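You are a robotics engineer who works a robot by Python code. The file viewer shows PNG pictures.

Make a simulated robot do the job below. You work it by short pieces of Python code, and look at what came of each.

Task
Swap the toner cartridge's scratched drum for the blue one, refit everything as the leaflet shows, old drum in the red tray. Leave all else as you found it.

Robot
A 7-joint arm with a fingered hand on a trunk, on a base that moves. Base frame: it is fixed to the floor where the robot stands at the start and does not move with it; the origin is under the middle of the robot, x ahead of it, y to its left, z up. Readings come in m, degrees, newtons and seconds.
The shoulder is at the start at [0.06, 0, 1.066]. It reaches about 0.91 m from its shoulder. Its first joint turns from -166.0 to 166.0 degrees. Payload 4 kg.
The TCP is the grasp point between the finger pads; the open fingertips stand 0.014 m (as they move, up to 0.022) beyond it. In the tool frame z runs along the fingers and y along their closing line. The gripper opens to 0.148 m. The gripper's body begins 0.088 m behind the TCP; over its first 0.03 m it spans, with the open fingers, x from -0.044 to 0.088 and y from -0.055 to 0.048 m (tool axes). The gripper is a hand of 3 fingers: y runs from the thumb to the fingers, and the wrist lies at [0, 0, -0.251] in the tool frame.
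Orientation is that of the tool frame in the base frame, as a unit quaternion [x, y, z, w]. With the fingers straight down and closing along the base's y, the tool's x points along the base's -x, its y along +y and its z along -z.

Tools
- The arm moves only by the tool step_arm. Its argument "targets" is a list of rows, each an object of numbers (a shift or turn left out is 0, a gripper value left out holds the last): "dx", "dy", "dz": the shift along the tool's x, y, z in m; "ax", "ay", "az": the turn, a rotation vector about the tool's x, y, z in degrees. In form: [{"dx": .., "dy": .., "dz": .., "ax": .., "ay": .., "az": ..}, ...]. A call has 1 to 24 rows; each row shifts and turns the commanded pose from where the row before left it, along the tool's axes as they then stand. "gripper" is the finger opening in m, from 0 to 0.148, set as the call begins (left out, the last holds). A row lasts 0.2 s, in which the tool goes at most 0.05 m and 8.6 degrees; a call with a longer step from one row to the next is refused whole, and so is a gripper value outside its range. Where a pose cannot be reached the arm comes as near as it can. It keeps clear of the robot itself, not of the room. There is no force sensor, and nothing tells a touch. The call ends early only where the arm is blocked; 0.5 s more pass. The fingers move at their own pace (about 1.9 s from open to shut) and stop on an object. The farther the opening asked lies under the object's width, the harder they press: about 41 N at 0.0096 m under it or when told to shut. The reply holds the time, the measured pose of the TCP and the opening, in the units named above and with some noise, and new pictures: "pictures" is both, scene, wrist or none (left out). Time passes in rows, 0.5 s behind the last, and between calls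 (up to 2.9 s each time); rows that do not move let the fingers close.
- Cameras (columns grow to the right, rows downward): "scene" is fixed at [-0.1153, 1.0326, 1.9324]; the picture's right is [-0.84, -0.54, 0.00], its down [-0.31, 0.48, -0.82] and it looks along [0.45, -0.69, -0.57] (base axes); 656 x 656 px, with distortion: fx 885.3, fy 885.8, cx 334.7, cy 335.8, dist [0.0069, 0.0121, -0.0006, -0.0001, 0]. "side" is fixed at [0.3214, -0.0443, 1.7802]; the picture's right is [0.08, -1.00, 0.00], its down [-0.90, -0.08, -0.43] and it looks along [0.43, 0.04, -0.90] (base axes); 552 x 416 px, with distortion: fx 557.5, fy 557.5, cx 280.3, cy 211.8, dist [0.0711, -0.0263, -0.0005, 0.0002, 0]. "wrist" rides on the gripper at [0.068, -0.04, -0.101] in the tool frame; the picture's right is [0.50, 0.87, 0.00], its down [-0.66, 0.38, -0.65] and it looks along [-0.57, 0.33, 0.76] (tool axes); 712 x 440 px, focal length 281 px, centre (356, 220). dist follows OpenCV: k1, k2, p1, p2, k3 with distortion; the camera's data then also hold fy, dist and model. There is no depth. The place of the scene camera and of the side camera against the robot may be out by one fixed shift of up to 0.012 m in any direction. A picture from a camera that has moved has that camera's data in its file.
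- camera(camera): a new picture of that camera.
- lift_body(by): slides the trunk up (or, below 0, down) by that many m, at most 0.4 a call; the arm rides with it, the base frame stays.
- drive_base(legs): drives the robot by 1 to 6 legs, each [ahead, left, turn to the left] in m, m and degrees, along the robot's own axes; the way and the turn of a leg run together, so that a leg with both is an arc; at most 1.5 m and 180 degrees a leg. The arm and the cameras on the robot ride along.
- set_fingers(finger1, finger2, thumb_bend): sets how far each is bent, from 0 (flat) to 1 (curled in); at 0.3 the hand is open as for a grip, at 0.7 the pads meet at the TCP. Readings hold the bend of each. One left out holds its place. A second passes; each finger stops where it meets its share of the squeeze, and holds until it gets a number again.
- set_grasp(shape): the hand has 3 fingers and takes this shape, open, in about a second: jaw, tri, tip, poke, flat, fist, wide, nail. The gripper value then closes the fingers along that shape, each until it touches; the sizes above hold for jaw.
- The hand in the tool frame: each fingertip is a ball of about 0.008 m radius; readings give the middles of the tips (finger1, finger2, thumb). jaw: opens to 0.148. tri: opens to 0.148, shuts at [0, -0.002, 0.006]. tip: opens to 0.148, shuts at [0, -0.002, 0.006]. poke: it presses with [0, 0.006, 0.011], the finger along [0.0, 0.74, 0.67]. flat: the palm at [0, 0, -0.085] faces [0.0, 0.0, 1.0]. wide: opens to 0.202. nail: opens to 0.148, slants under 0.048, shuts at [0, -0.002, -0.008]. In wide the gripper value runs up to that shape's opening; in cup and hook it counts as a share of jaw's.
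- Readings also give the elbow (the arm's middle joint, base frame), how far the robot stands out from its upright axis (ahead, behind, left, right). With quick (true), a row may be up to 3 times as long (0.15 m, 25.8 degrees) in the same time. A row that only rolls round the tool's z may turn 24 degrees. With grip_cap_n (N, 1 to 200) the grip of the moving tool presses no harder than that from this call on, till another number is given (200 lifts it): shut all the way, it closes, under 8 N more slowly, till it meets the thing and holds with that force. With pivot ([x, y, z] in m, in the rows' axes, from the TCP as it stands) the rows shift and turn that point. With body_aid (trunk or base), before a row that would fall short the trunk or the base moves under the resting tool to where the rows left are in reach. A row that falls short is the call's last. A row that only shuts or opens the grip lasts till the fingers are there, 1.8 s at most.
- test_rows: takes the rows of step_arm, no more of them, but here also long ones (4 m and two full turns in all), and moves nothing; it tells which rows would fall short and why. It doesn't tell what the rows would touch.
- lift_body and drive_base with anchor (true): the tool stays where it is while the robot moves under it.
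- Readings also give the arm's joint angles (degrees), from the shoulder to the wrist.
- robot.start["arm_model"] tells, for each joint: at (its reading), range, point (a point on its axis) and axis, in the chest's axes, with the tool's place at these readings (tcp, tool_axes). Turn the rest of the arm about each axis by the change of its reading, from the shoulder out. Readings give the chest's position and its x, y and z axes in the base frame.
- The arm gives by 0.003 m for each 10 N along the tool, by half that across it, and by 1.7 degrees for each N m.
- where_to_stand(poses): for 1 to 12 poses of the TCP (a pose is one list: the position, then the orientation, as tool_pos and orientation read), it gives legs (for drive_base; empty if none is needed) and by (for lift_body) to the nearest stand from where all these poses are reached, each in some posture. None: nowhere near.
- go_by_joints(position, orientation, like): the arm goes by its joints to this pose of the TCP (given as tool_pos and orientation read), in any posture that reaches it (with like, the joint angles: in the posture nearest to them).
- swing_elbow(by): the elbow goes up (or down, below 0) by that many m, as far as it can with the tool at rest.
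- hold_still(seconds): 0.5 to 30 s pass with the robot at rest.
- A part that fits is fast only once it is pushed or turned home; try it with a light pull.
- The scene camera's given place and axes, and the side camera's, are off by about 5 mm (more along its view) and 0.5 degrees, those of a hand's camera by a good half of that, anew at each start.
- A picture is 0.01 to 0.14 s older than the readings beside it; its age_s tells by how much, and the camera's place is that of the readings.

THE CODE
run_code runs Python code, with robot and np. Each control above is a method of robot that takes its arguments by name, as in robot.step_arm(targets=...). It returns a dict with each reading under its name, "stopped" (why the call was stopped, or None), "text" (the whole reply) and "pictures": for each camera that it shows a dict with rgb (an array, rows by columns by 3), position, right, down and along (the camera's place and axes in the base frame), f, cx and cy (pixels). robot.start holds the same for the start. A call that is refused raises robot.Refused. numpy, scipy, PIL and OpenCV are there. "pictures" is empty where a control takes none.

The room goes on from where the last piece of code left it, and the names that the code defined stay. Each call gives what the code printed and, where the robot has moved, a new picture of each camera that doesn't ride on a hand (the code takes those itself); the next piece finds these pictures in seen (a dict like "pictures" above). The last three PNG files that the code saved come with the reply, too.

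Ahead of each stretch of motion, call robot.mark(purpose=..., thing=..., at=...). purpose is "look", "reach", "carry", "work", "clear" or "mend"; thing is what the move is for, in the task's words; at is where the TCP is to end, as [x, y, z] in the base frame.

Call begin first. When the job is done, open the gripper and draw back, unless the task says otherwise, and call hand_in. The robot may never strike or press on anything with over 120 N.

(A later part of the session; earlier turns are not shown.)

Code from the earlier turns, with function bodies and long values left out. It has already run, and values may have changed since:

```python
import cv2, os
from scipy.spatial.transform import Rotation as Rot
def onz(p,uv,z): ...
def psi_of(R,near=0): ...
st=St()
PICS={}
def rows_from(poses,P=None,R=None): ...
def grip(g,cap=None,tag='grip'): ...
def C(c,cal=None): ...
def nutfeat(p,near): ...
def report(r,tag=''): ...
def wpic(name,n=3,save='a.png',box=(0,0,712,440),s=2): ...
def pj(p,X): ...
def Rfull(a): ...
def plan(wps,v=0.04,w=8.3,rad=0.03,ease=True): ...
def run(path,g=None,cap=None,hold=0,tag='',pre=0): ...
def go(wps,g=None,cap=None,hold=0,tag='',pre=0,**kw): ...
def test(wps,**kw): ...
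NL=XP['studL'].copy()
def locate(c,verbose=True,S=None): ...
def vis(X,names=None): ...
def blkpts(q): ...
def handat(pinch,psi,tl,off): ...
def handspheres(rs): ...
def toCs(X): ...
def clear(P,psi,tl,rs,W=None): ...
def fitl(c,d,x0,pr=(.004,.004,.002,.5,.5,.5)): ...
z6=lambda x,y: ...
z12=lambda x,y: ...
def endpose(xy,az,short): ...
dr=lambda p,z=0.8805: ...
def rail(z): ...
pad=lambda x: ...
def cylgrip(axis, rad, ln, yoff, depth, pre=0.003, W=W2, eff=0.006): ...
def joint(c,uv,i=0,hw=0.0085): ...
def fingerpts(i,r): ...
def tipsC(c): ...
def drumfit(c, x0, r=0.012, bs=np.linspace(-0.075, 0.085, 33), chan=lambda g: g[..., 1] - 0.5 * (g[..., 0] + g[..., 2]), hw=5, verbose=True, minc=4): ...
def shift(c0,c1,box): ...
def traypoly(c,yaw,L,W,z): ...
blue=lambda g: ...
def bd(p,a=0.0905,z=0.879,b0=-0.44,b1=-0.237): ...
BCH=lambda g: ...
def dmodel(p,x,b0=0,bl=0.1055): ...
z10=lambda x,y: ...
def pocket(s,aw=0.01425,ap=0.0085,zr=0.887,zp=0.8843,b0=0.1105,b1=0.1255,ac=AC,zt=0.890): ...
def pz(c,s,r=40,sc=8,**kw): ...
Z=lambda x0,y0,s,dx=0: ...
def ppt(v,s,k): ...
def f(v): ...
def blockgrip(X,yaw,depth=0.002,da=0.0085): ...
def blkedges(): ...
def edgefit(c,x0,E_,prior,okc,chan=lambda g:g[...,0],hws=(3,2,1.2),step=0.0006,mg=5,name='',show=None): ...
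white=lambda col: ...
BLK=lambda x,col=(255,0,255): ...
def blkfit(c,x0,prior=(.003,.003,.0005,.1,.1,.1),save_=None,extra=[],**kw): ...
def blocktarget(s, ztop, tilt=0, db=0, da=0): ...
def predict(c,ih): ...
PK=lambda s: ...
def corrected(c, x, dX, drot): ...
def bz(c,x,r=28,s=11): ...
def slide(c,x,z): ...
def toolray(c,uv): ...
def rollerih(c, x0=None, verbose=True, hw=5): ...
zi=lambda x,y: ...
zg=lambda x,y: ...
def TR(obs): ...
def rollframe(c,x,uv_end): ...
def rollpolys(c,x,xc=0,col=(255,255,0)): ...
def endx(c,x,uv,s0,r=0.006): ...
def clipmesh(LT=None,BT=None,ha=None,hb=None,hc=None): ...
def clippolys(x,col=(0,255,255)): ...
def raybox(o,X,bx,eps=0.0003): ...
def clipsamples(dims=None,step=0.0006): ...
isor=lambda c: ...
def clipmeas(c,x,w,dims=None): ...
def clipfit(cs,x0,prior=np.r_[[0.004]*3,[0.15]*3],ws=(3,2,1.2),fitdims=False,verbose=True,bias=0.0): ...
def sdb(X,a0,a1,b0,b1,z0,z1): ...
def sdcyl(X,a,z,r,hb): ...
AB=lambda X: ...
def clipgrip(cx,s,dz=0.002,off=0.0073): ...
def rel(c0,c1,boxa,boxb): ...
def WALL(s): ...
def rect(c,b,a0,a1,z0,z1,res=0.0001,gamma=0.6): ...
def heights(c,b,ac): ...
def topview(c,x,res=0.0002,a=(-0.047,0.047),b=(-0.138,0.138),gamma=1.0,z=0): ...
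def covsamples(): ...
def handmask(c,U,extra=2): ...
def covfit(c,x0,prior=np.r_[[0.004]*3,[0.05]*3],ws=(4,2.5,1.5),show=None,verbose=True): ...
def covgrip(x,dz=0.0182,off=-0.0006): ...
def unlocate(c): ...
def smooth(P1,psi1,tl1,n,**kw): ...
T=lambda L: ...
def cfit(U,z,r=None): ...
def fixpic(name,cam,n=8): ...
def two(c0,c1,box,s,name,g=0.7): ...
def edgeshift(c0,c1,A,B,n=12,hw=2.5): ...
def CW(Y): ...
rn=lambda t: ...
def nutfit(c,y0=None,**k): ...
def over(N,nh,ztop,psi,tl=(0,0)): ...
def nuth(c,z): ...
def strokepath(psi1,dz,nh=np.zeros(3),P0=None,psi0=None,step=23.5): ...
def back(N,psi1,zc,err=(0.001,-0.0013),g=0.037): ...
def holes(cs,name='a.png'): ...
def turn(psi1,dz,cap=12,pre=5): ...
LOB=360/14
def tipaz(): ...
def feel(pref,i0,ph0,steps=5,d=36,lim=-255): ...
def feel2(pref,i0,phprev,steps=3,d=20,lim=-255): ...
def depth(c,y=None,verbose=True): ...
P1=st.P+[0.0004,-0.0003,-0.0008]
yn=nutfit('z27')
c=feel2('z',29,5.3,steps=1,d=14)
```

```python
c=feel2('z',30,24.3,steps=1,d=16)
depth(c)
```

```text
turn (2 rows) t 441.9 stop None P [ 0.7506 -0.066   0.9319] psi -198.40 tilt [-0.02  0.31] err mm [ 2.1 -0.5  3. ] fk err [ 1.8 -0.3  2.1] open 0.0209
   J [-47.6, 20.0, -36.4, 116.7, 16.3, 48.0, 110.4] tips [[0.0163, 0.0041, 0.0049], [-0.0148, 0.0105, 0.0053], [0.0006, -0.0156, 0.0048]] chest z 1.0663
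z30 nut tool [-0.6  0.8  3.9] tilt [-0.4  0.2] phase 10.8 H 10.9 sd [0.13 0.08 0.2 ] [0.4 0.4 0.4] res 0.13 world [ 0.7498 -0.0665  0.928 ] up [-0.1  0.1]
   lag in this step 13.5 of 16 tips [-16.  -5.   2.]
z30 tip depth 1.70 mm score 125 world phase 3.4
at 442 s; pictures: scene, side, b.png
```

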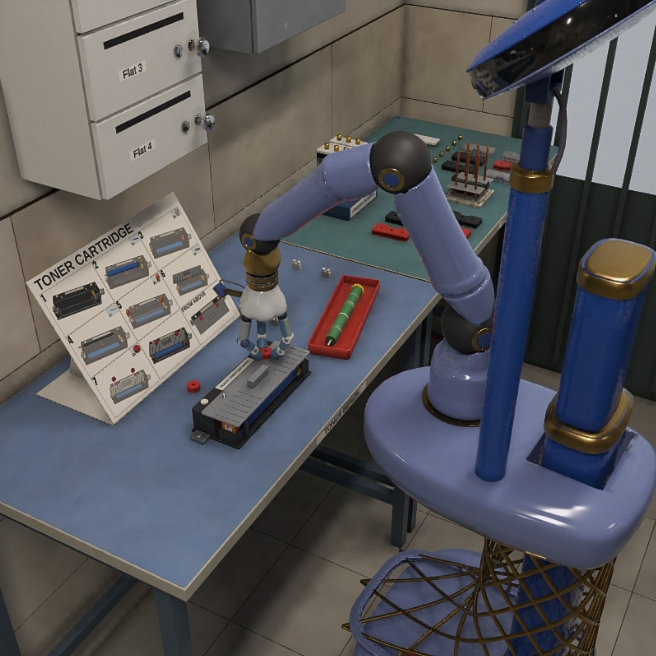

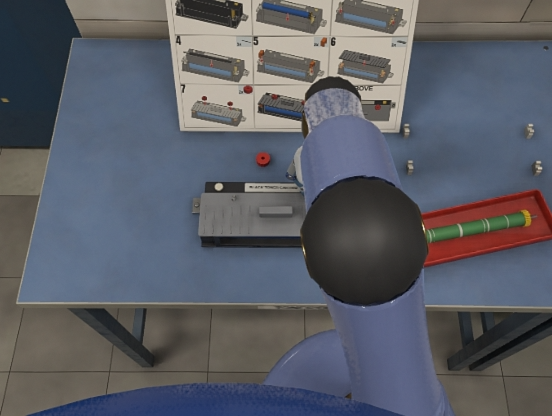

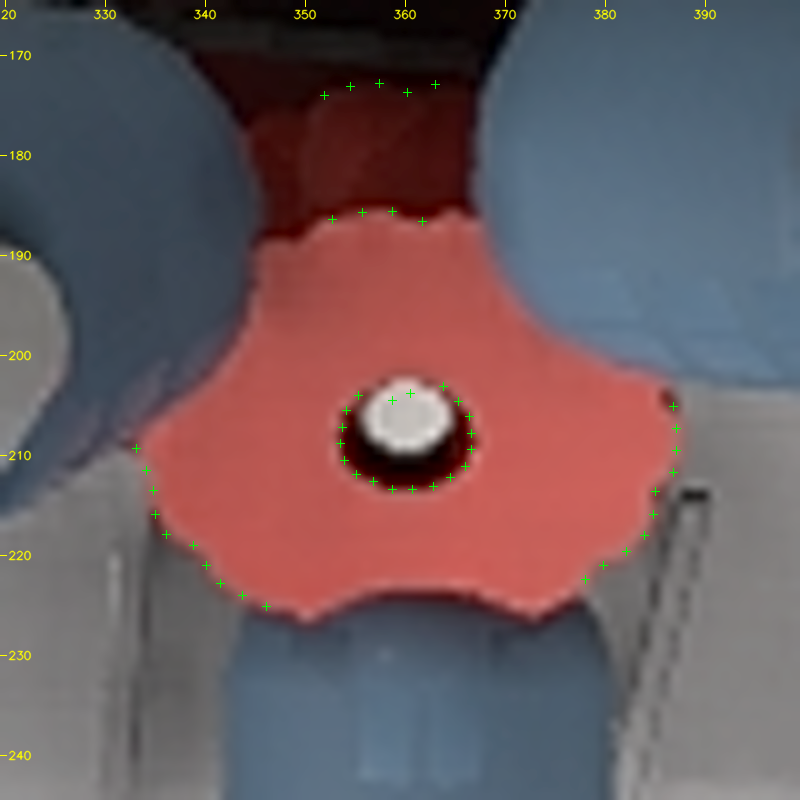

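```python
robot.mark(purpose='clear',thing='red nut (right)',at=[0.75,-0.066,0.955])
go([(st.P+[0,0,0.004],st.psi,0.002),(st.P+[0,0,0.022],st.psi,0.012)],g=0.046,pre=2,rad=0.002)
wpic('z31',n=6,save=None);locate('z31');y=nutfit('z31',np.r_[0,0,0.026,0,0,0],show='b.png');depth('z31',y)
nL=np.array([0.8474,0.0396,0.8725]);ERR=np.array([0.0008,-0.0009,0.0030])
print(onz(C('z3'),nutfeat(PICS['z3'],(158,172))[0],0.8725))
```

```text
(7 rows) t 444.8 stop None P [ 0.7498 -0.0663  0.9542] psi -198.65 tilt [0.07 0.29] err mm [ 1.3 -0.8  3.3] fk err [1.4 0.1 2.5] open 0.0466
   J [-48.9, 17.5, -37.5, 115.3, 14.0, 51.3, 112.7] tips [[0.0258, 0.0155, 0.0059], [-0.0253, 0.0157, 0.0057], [0.0, -0.0305, 0.0067]] chest z 1.0663
  located z31 [ 0.7497 -0.0663  0.9543] [-0.1  0.   0.1] n 141 med res 0.12 cmd err [ 1.2 -0.8  3.4]
z31 nut tool [-0.1  0.4 26.7] tilt [-0.3 -0.6] phase 9.7 H 10.9 sd [0.1  0.06 0.19] [0.3 0.3 0.3] res 0.16 world [ 0.7494 -0.0665  0.9276] up [ 0.6 -0.2]
z31 tip depth 1.80 mm score 160 world phase 2.6
[0.8475 0.04   0.8725]
at 445 s; pictures: scene, side, b.png
```

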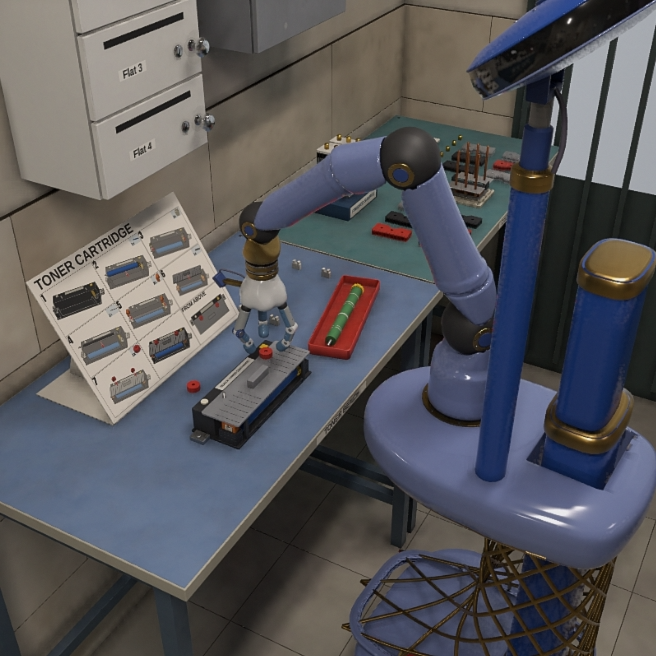

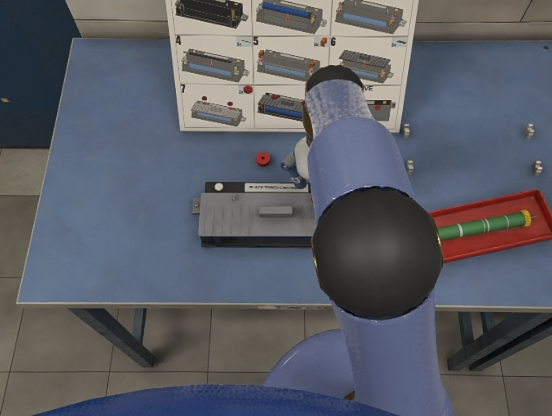

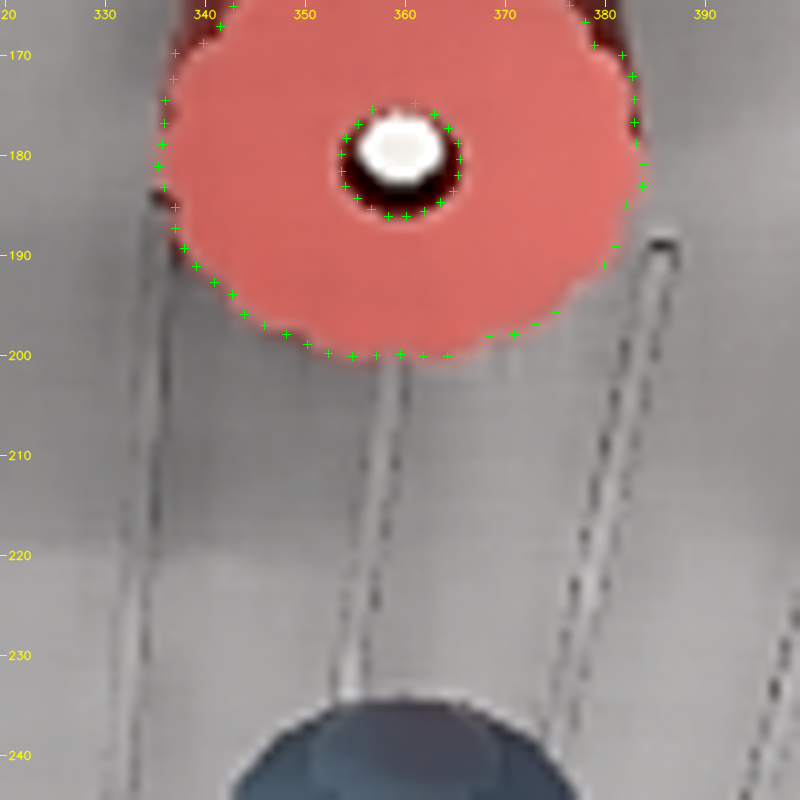

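```python
robot.mark(purpose='reach',thing='red nut (left)',at=[0.8474,0.0398,0.876])
T_=np.r_[0.8475,0.0398]-ERR[:2]
w=[((T_[0],T_[1],0.957),95),((T_[0],T_[1],0.8795),108,0.03)]
test(w,w=23)
try: go(w,w=23,rad=0.025)
except robot.Refused as e: print('refused',e)
q=wpic('a0',box=(256,120,456,290),s=5)
y=nutfit('a0',np.r_[0,0,0.010,0,0,0])
```

```text
every row is in reach
fingertips at the last pose, as now bent (base frame): [[0.841, 0.011, 0.876], [0.824, 0.06, 0.877], [0.877, 0.05, 0.876]]
refused row 1 steps farther than a row can; nothing moved
a0 nut tool [-1.9  1.  12.3] tilt [ 7.2 -9. ] phase 0.3 H 10.9 sd [0.88 0.66 1.56] [2.8 1.3 1.2] res 0.36 world [ 0.7477 -0.0666  0.9419] up [ 6.1 -9.9]
at 445 s; pictures: scene, side, a.png
```

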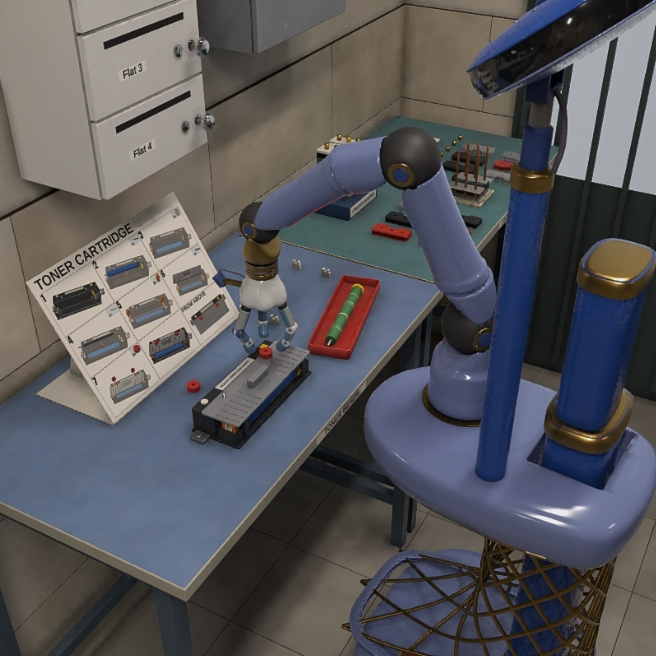

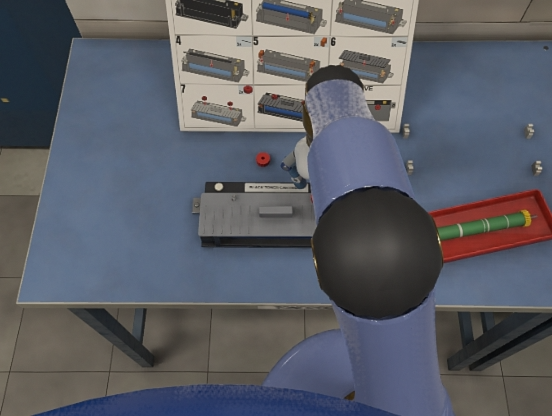

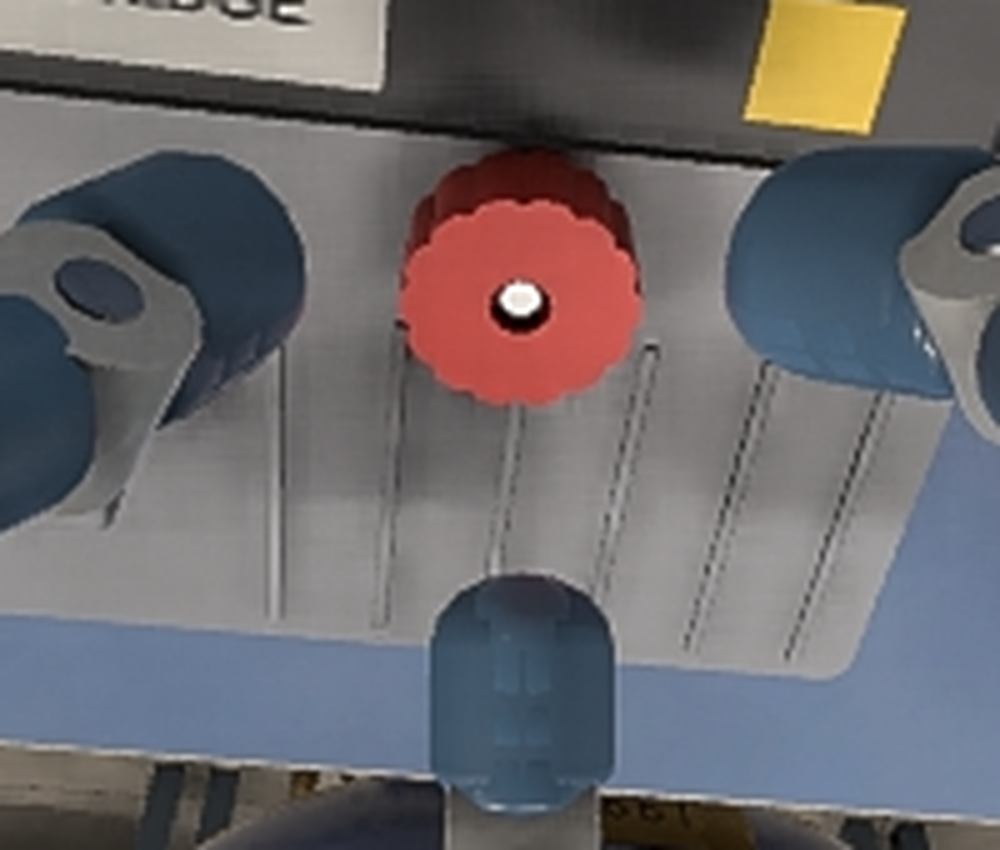

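```python
def runq(path,tag='quick'):
    poses=[(a[:3].copy(),Rfull(a)) for a in path];assert len(poses)<=24
    r=robot.step_arm(targets=rows_from(poses),quick=True)
    st.P,st.R=poses[-1];e=path[-1];st.psi=e[3];st.tl=e[4:6].copy()
    return report(r,tag+' (%d rows)'%len(poses))
w=[((T_[0],T_[1],0.957),85),((T_[0],T_[1],0.8795),108,0.02)]
path=plan(w,w=21,rad=0.02);print(len(path));print(np.round(path[:,:4],3))
runq(path)
q=wpic('a0',box=(256,120,456,290),s=5)
y=nutfit('a0',np.r_[0,0,0.010,0,0,0])
```

```text
18
[[   0.752   -0.062    0.951 -188.595]
 [   0.759   -0.054    0.952 -167.786]
 [   0.766   -0.046    0.952 -146.977]
 [   0.774   -0.038    0.952 -126.168]
 [   0.781   -0.03     0.953 -105.358]
 [   0.788   -0.023    0.953  -84.549]
 [   0.795   -0.015    0.954  -63.74 ]
 [   0.802   -0.007    0.954  -42.93 ]
 [   0.81     0.001    0.955  -22.121]
 [   0.817    0.008    0.955   -1.312]
 [   0.824    0.016    0.956   19.497]
 [   0.831    0.024    0.956   40.307]
 [   0.838    0.032    0.956   61.116]
 [   0.845    0.039    0.949   81.925]
 [   0.847    0.041    0.929   93.296]
 [   0.847    0.041    0.909   99.178]
 [   0.847    0.041    0.889  105.059]
 [   0.847    0.041    0.88   108.   ]]
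quick (18 rows) t 449.0 stop None P [0.8477 0.0402 0.8821] psi 108.00 tilt [-0.03 -0.03] err mm [ 1.  -0.5  2.6] fk err [ 0.6 -0.3  1.3] open 0.0466
   J [-7.9, 42.3, 24.9, 88.0, -20.4, 54.3, -158.7] tips [[0.0258, 0.0155, 0.0059], [-0.0271, 0.0162, 0.0058], [0.0, -0.0305, 0.0067]] chest z 1.0668
a0 nut tool [ 0.5 -0.2  9. ] tilt [-0.1 -0.2] phase 14.0 H 10.9 sd [0.09 0.05 0.15] [0.2 0.2 0.2] res 0.13 world [0.848  0.0398 0.8731] up [ 0.2 -0.1]
at 449 s; pictures: scene, side, a.png
```

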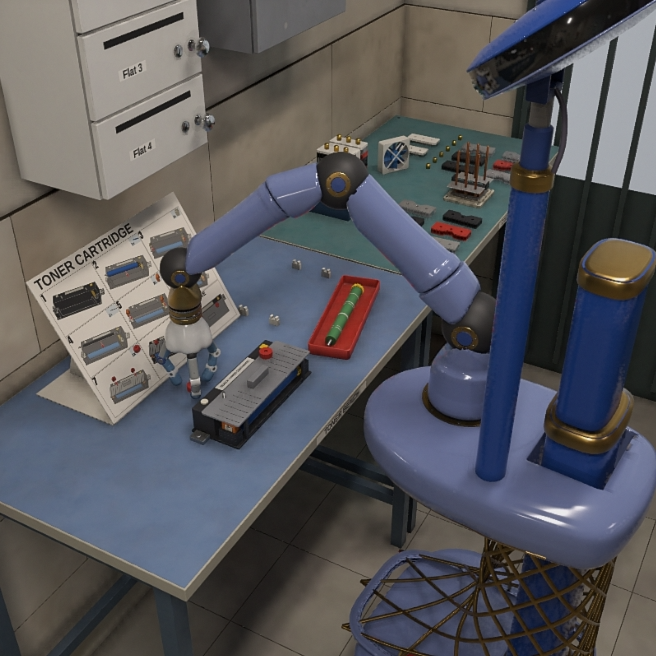

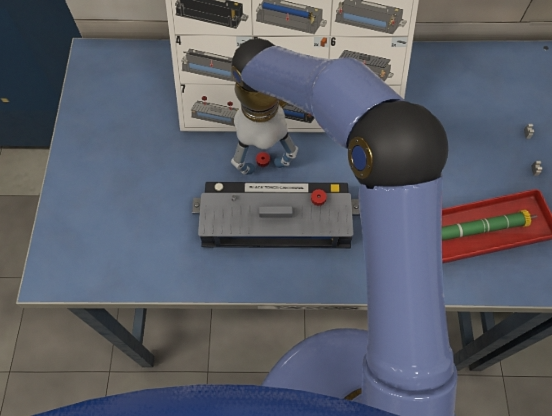

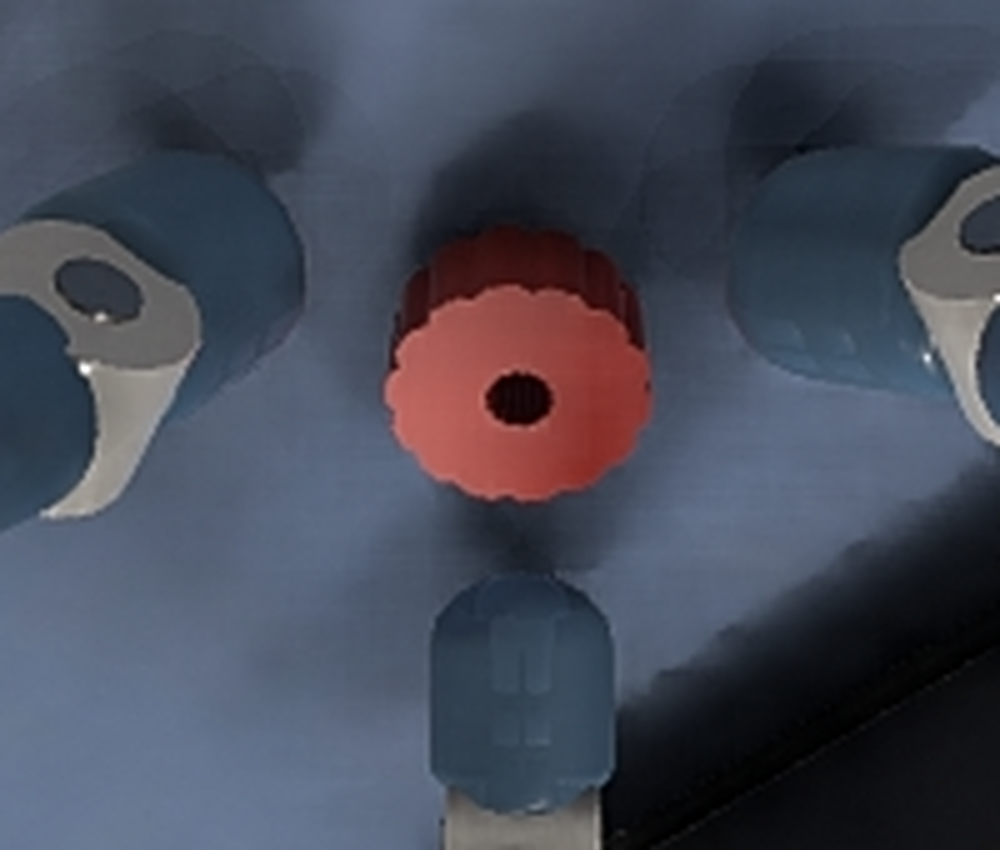

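```python
go([(st.P+[0.0002,-0.0002,-0.0054],108,0.003)])
grip(0.010,12)
wpic('a1',save=None);yn=nutfit('a1',show='a.png')
```

```text
(2 rows) t 449.9 stop None P [0.8475 0.0394 0.8755] psi 107.96 tilt [-0.03  0.01] err mm [ 0.6 -1.1  1.4] fk err [ 0.8 -1.   1.4] open 0.0466
   J [-7.9, 42.8, 24.7, 88.2, -20.6, 53.6, -158.6] tips [[0.0258, 0.0155, 0.0059], [-0.0271, 0.0162, 0.0058], [0.0, -0.0305, 0.0067]] chest z 1.0668
grip t 451.2 stop None P [0.8476 0.0397 0.8751] psi 107.97 tilt [-0.05  0.  ] err mm [ 0.7 -0.8  1. ] fk err [ 1.1 -0.5  2.2] open 0.0212
   J [-8.0, 42.8, 24.7, 88.1, -20.7, 53.7, -158.6] tips [[0.0154, 0.0091, 0.006], [-0.0163, 0.01, 0.0044], [0.0004, -0.016, 0.0048]] chest z 1.0668
a1 nut tool [-0.2  0.6  2.4] tilt [ 0.3 -0.4] phase 14.0 H 10.9 sd [0.14 0.09 0.21] [0.4 0.3 0.4] res 0.12 world [0.847  0.0397 0.8726] up [-0.1 -0.5]
at 451 s; pictures: scene, side, a.png
```

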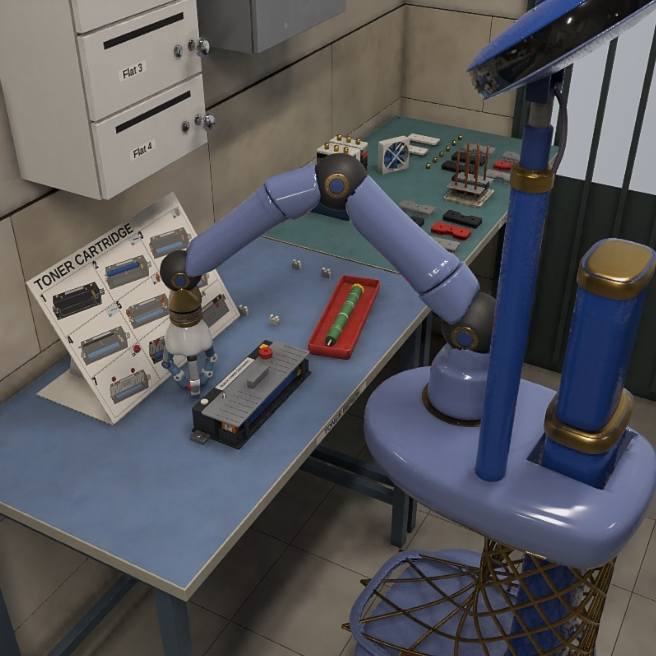

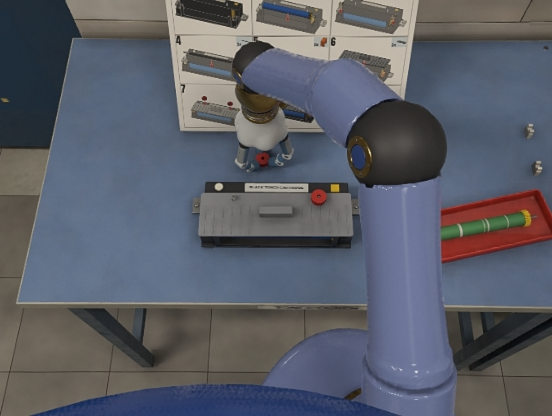

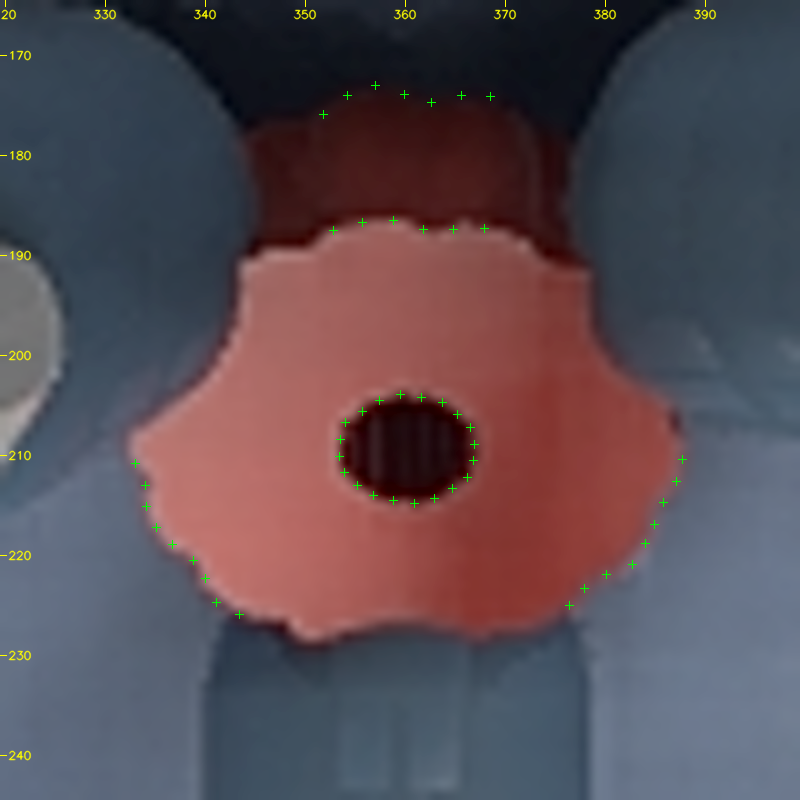

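```python
robot.mark(purpose='carry',thing='red nut (left)',at=[0.7377,0.0768,0.935])
nh=yn[:3].copy();ERR=np.array([0.0009,-0.0009,0.0025])
Pn=over(NL,nh,0.943,120);print(Pn)
go([(st.P+[0,0,0.012],108,0.008),((st.P[0]-0.012,st.P[1]+0.004,0.953),112,0.022),((Pn[0]+0.004,Pn[1]-0.002,0.955),120,0.025),(Pn,120,0.008)],rad=0.035)
wpic('a2',save='b.png');locate('a2');yn=nutfit('a2',yn,show='a.png')
q=PICS['a2'];print((q['P']+q['R']@yn[:3]-NL)*1000)
```

```text
[0.7374 0.0779 0.9429]
 (11 rows) t 453.7 stop None P [0.7375 0.0754 0.947 ] psi 119.98 tilt [-0.43  0.08] err mm [ 0.1 -2.5  4. ] fk err [ 0.6 -1.5  2.9] open 0.0212
   J [-8.2, 26.5, 33.7, 104.0, -17.2, 55.0, -160.6] tips [[0.0154, 0.0091, 0.006], [-0.0163, 0.01, 0.0044], [0.0001, -0.0176, 0.005]] chest z 1.0673
  located a2 [0.7382 0.0759 0.9468] [ 0.8  0.5 -0.2] n 74 med res 0.11 cmd err [ 0.9 -2.   3.8]
a2 nut tool [-0.5  0.6  3.2] tilt [ 0.6 -1.1] phase 12.5 H 10.9 sd [0.12 0.07 0.18] [0.4 0.3 0.3] res 0.1 world [0.7374 0.076  0.9436] up [ 0.5 -1.3]
[-0.2857 -0.7803 18.1216]
at 454 s; pictures: scene, side, b.png, a.png
```

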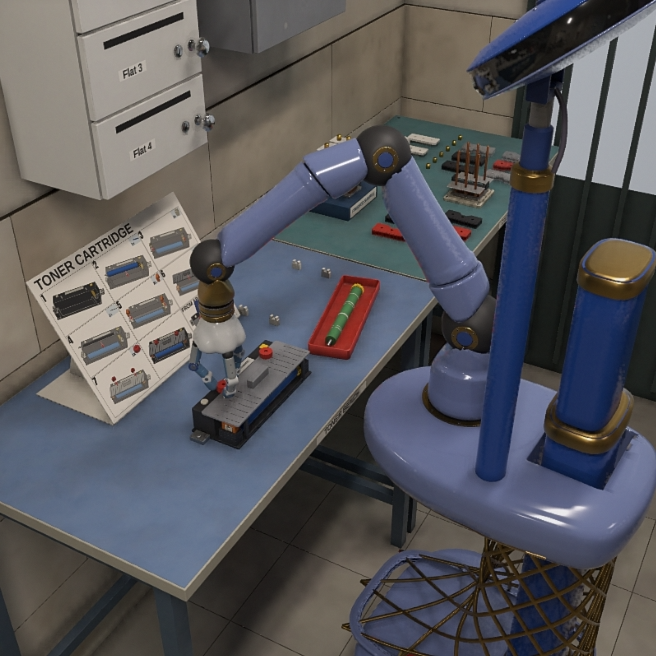

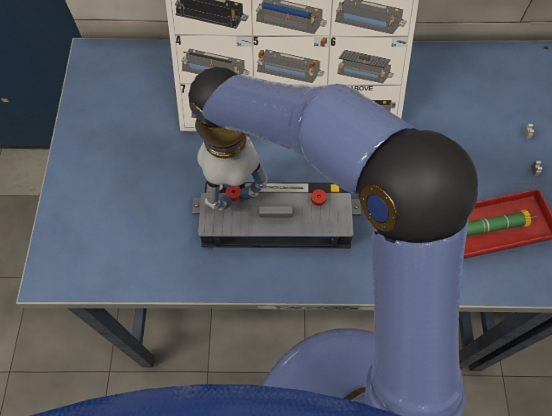

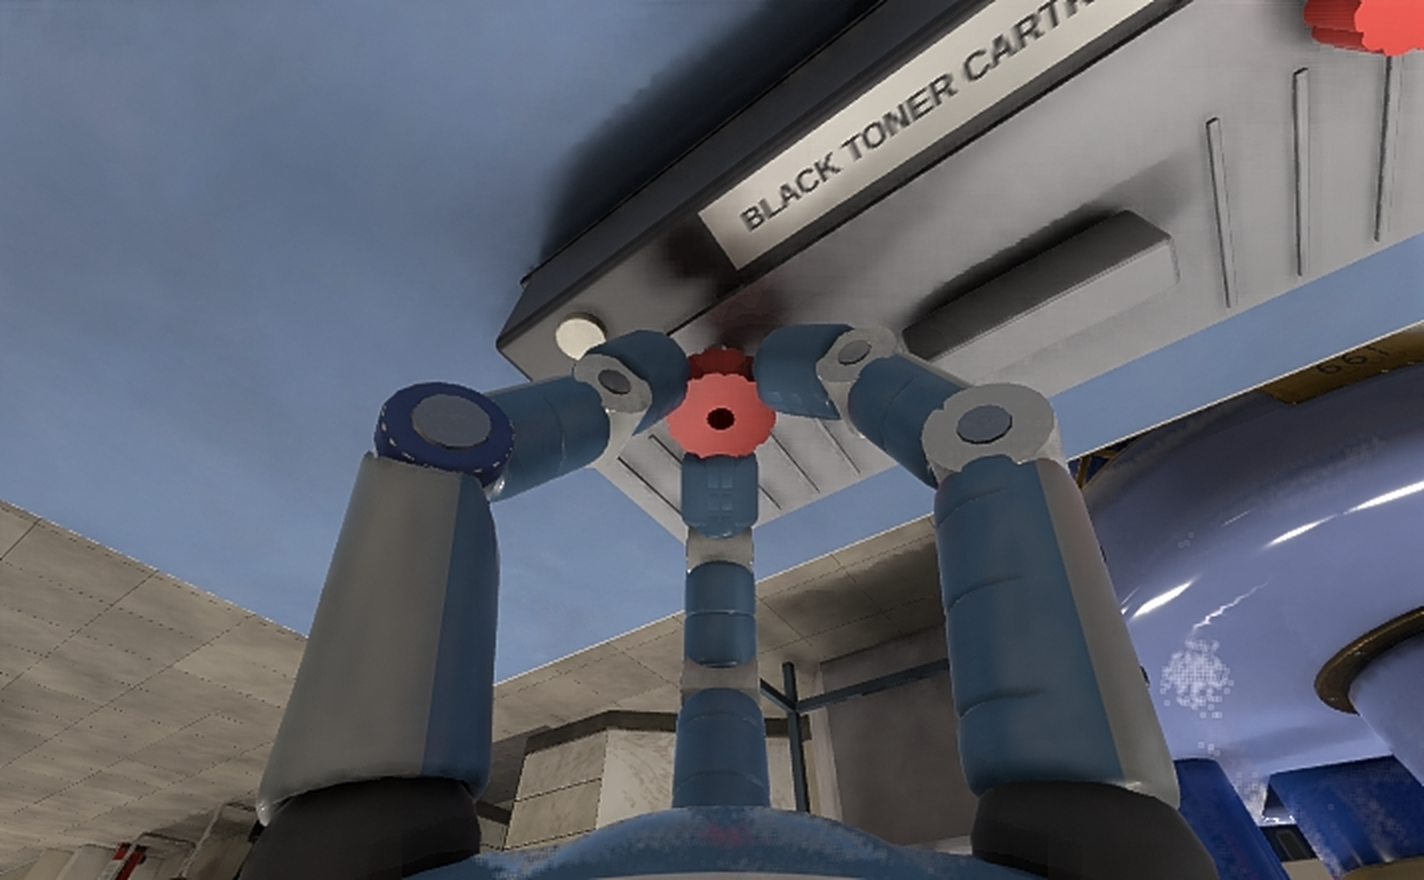

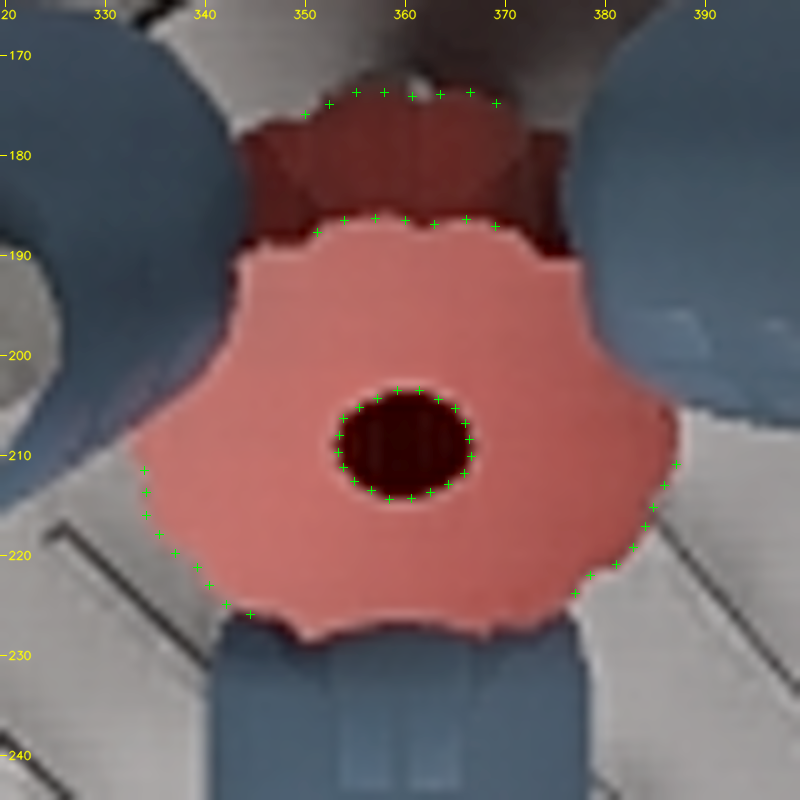

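```python
A=np.r_[st.P,st.psi,st.tl];B=A+[0.0004,0.0005,-0.0102,0,0,0];path=[]
for fxy,fz in [(0.7,0.12),(1,0.33),(1,0.55),(1,0.75),(1,0.92),(1,1)]:
    a=A+(B-A)*fxy;a[2]=A[2]+(B[2]-A[2])*fz;path.append(a)
run(path)
wpic('a3',save=None);locate('a3');yn=nutfit('a3',yn,show='a.png')
```

```text
(6 rows) t 455.0 stop None P [0.7388 0.0777 0.9375] psi 119.98 tilt [-0.38  0.13] err mm [ 1.  -0.7  4.7] fk err [ 1.6 -0.8  4.1] open 0.0213
   J [-8.6, 27.5, 33.3, 104.3, -17.9, 53.7, -160.0] tips [[0.0154, 0.0091, 0.006], [-0.0154, 0.0089, 0.0052], [0.0001, -0.0176, 0.005]] chest z 1.0673
  located a3 [0.7393 0.0767 0.9376] [ 0.6 -1.   0.1] n 73 med res 0.12 cmd err [ 1.6 -1.7  4.9]
a3 nut tool [-0.4  0.3  2.9] tilt [ 0.1 -0.5] phase 12.7 H 10.9 sd [0.13 0.08 0.19] [0.4 0.3 0.4] res 0.11 world [0.7388 0.0769 0.9347] up [ 0.5 -0.6]
at 455 s; pictures: scene, side, a.png
```

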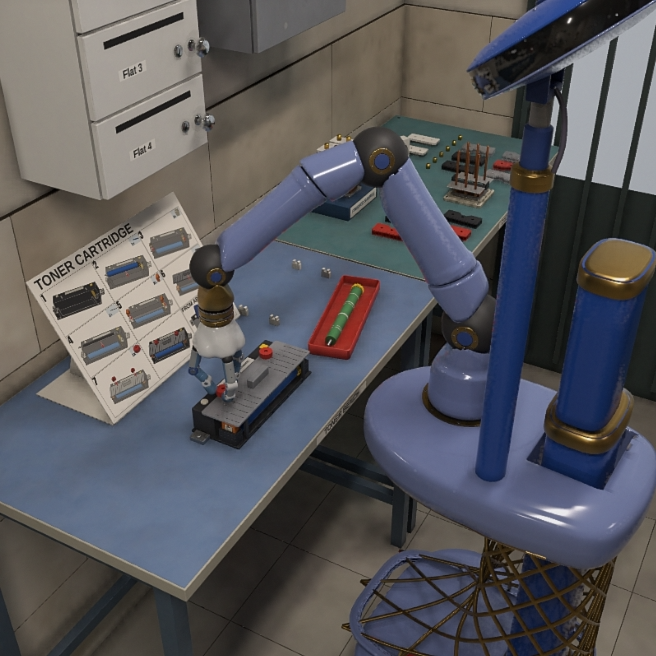

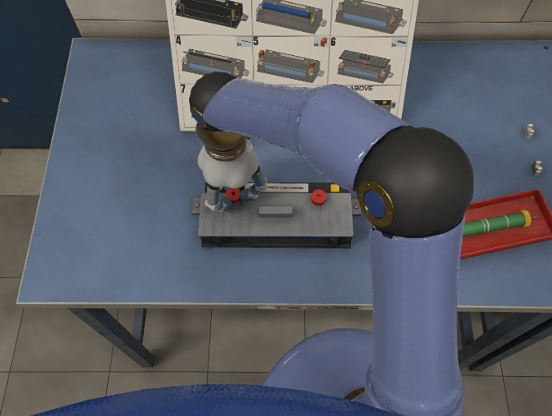

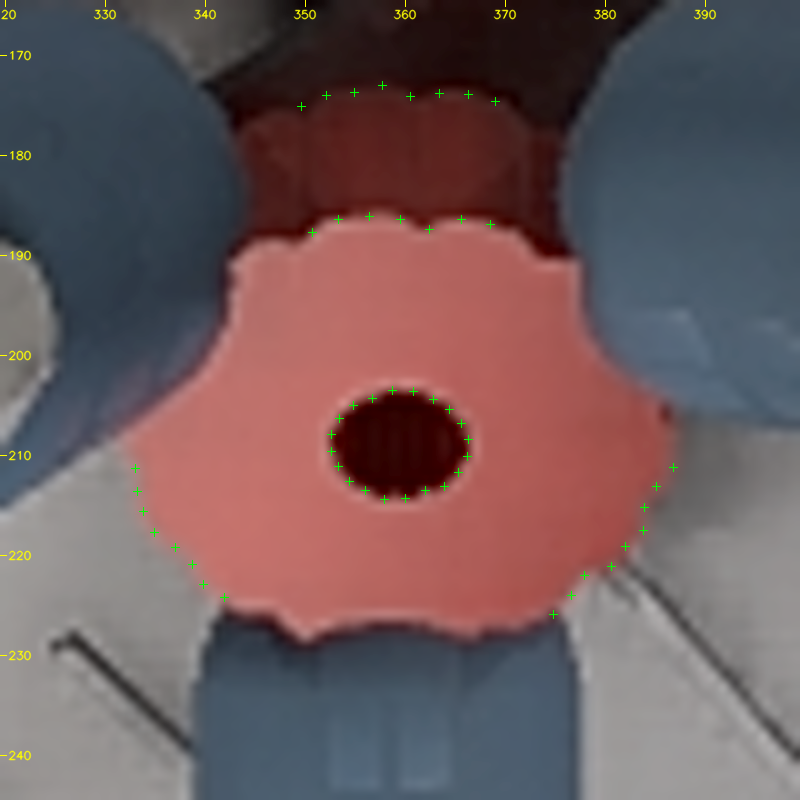

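```python
robot.mark(purpose='work',thing='red nut (left)',at=[0.7377,0.0768,0.931])
nh=np.array([-0.0004,0.0003,0.003])
P0=st.P+[-0.0004,-0.0001,-0.0040]
path=[np.r_[st.P+(P0-st.P)*f,st.psi] for f in (0.4,0.8,1)]
run(path)
wpic('a4',save=None);locate('a4');yn=nutfit('a4',yn)
path=strokepath(-240,-0.001,nh)
t=robot.test_rows(targets=rows_from([(a[:3],Rfull(np.r_[a,st.tl])) for a in path]))['text'];print(t)
Xw=PICS['a4']['P']+PICS['a4']['R']@yn[:3]
if Xw[2]<0.9328 and 'every row' in t:
    run(path,tag='turn')
    wpic('a5',save=None);locate('a5');yn=nutfit('a5',yn,show='b.png');depth('a5')
    holes(['l1','l4','l6','z5','a5'])
```

```text
(3 rows) t 456.0 stop None P [0.7384 0.0777 0.9339] psi 119.99 tilt [-0.31  0.16] err mm [ 1.  -0.6  5.2] fk err [ 1.6 -0.9  4.7] open 0.0214
   J [-8.7, 27.8, 33.2, 104.6, -18.2, 53.2, -159.8] tips [[0.0154, 0.0091, 0.006], [-0.0154, 0.0089, 0.0052], [0.0001, -0.0176, 0.005]] chest z 1.0674
  located a4 [0.7388 0.0764 0.9342] [ 0.3 -1.3  0.3] n 67 med res 0.09 cmd err [ 1.4 -1.9  5.5]
a4 nut tool [-0.2  0.3  2.1] tilt [0.1 0.5] phase 12.8 H 10.9 sd [0.12 0.08 0.18] [0.4 0.3 0.4] res 0.1 world [0.7384 0.0764 0.9321] up [-0.1  0.2]
every row is in reach
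fingertips at the last pose, as now bent (base frame): [[0.738, 0.06, 0.924], [0.722, 0.087, 0.925], [0.753, 0.086, 0.925]]
turn (17 rows) t 460.0 stop None P [0.7387 0.0767 0.9324] psi -239.90 tilt [-0.15  0.15] err mm [ 1.3 -1.6  4.6] fk err [ 1.  -0.7  4.6] open 0.0223
   J [-70.5, 31.7, -46.3, 104.9, 27.7, 55.4, 162.3] tips [[0.0155, 0.0079, 0.0048], [-0.0162, 0.0085, 0.0049], [0.0001, -0.0176, 0.005]] chest z 1.0673
  located a5 [0.7384 0.0769 0.9325] [-0.3  0.3  0.1] n 65 med res 0.09 cmd err [ 1.  -1.4  4.8]
a5 nut tool [0.3 0.3 1.6] tilt [-0.1  0. ] phase 7.1 H 10.9 sd [0.12 0.08 0.18] [0.4 0.3 0.4] res 0.12 world [0.7383 0.0765 0.9309] up [ 0.2 -0.1]
a5 tip depth 4.85 mm score 41 world phase 15.8
at 460 s; pictures: scene, side, b.png, a.png
```

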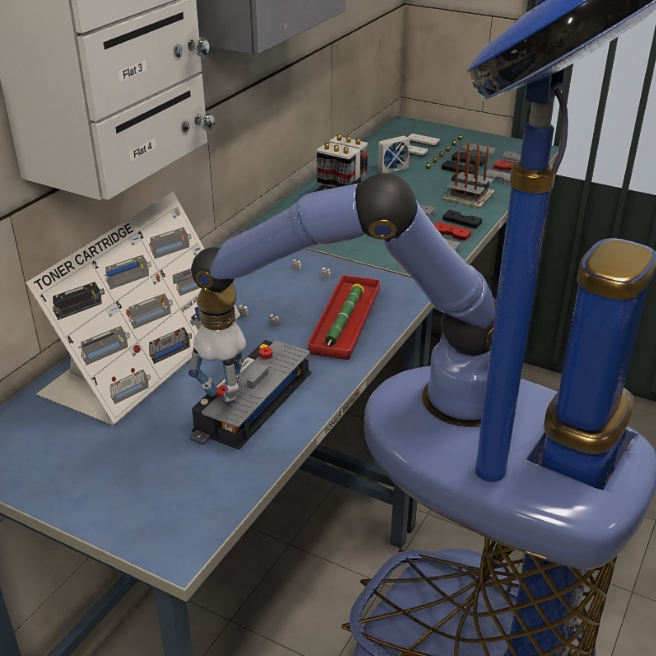

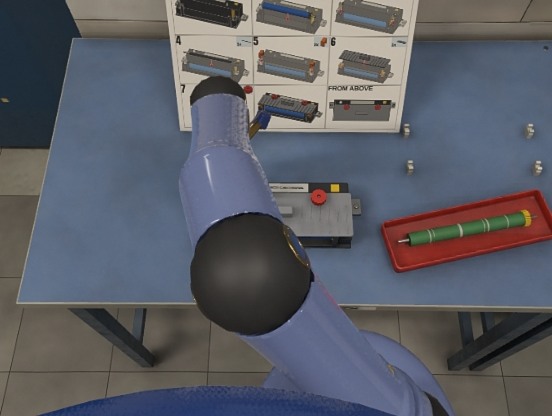

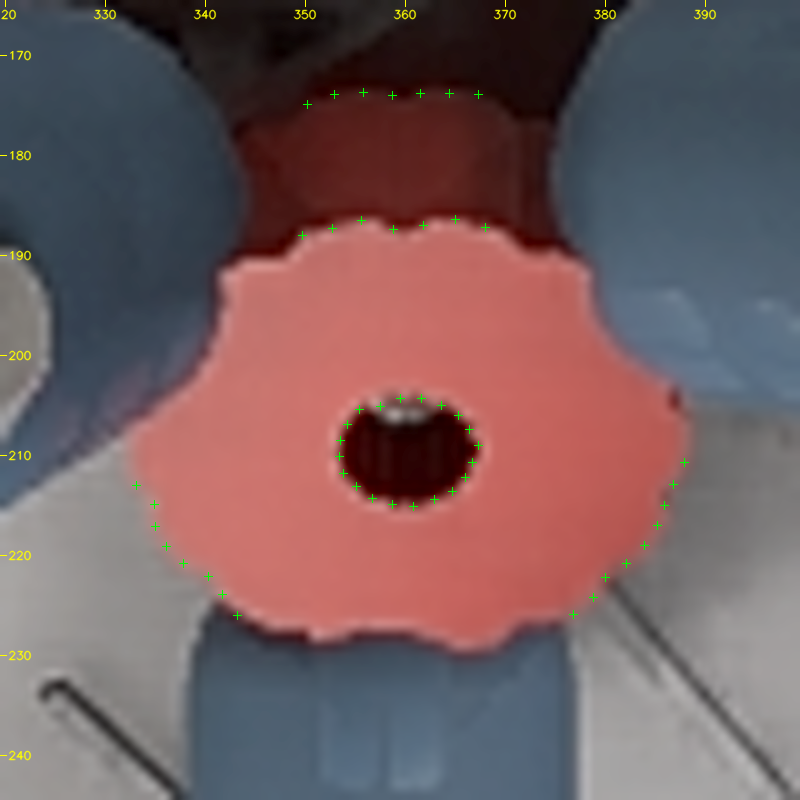

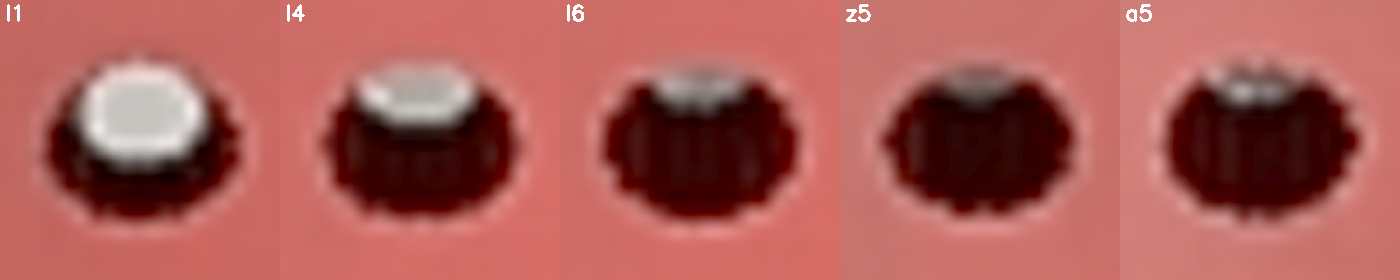

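```python
def cycle(N,c0,c1,zc,tz,psi0,psi1,dz,err=(0.001,-0.0014)):
    back(N,psi0,zc,err=err)
    wpic(c0,save=None);y=nutfit(c0);d=depth(c0,y)
    dP=PICS[c0]['R']@(y[:3]-[0.0002,0,tz]);print('trim',dP*1000)
    if np.linalg.norm(dP)>0.003: print('no stroke');return
    P1=st.P+dP
    run([np.r_[P1,st.psi]]*4+strokepath(psi1,dz,P0=P1),g=0.014,cap=12,tag='turn')
    wpic(c1,save=None);y=nutfit(c1,show='b.png');depth(c1,y);print(tipaz().round(0))
cycle(NL,'a6','a7',0.9298,0.0027,120,-240,-0.0009)
holes(['l1','l4','a5','a6','a7'])
```

```text
back (19 rows) t 465.1 stop None P [0.7373 0.077  0.9333] psi 120.28 tilt [-0.07  0.37] err mm [ 0.6 -1.3  3.5] fk err [1.  0.3 3. ] open 0.0386
   J [-10.0, 27.0, 31.6, 105.1, -17.1, 52.4, -160.9] tips [[0.0226, 0.014, 0.0062], [-0.0227, 0.0136, 0.0059], [0.0001, -0.0263, 0.0061]] chest z 1.0656
a6 nut tool [ 0.6 -0.4  2. ] tilt [-0.4  0.3] phase 7.9 H 10.9 sd [0.09 0.05 0.14] [0.2 0.2 0.2] res 0.12 world [0.7379 0.0766 0.9313] up [0.3 0.1]
a6 tip depth 4.95 mm score 7 world phase 16.2
trim [ 0.5296 -0.1855  0.6948]
turn (21 rows) t 470.2 stop None P [0.7384 0.0774 0.932 ] psi -239.92 tilt [-0.01  0.41] err mm [ 1.2 -0.7  2.4] fk err [ 1.8 -0.6  3.5] open 0.0251
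   J [-69.8, 31.1, -45.4, 105.1, 27.2, 54.9, 162.7] tips [[0.0162, 0.0086, 0.0054], [-0.0144, 0.0094, 0.0032], [0.0, -0.0167, 0.005]] chest z 1.0668
a7 nut tool [0.9 0.3 2.1] tilt [0.2 0.5] phase 3.7 H 10.9 sd [0.12 0.08 0.19] [0.4 0.3 0.4] res 0.12 world [0.7386 0.0765 0.93  ] up [-0.4 -0.1]
a7 tip depth 3.95 mm score 81 world phase 12.2
[-2. -3.  0.]
at 470 s; pictures: scene, side, b.png, a.png
```

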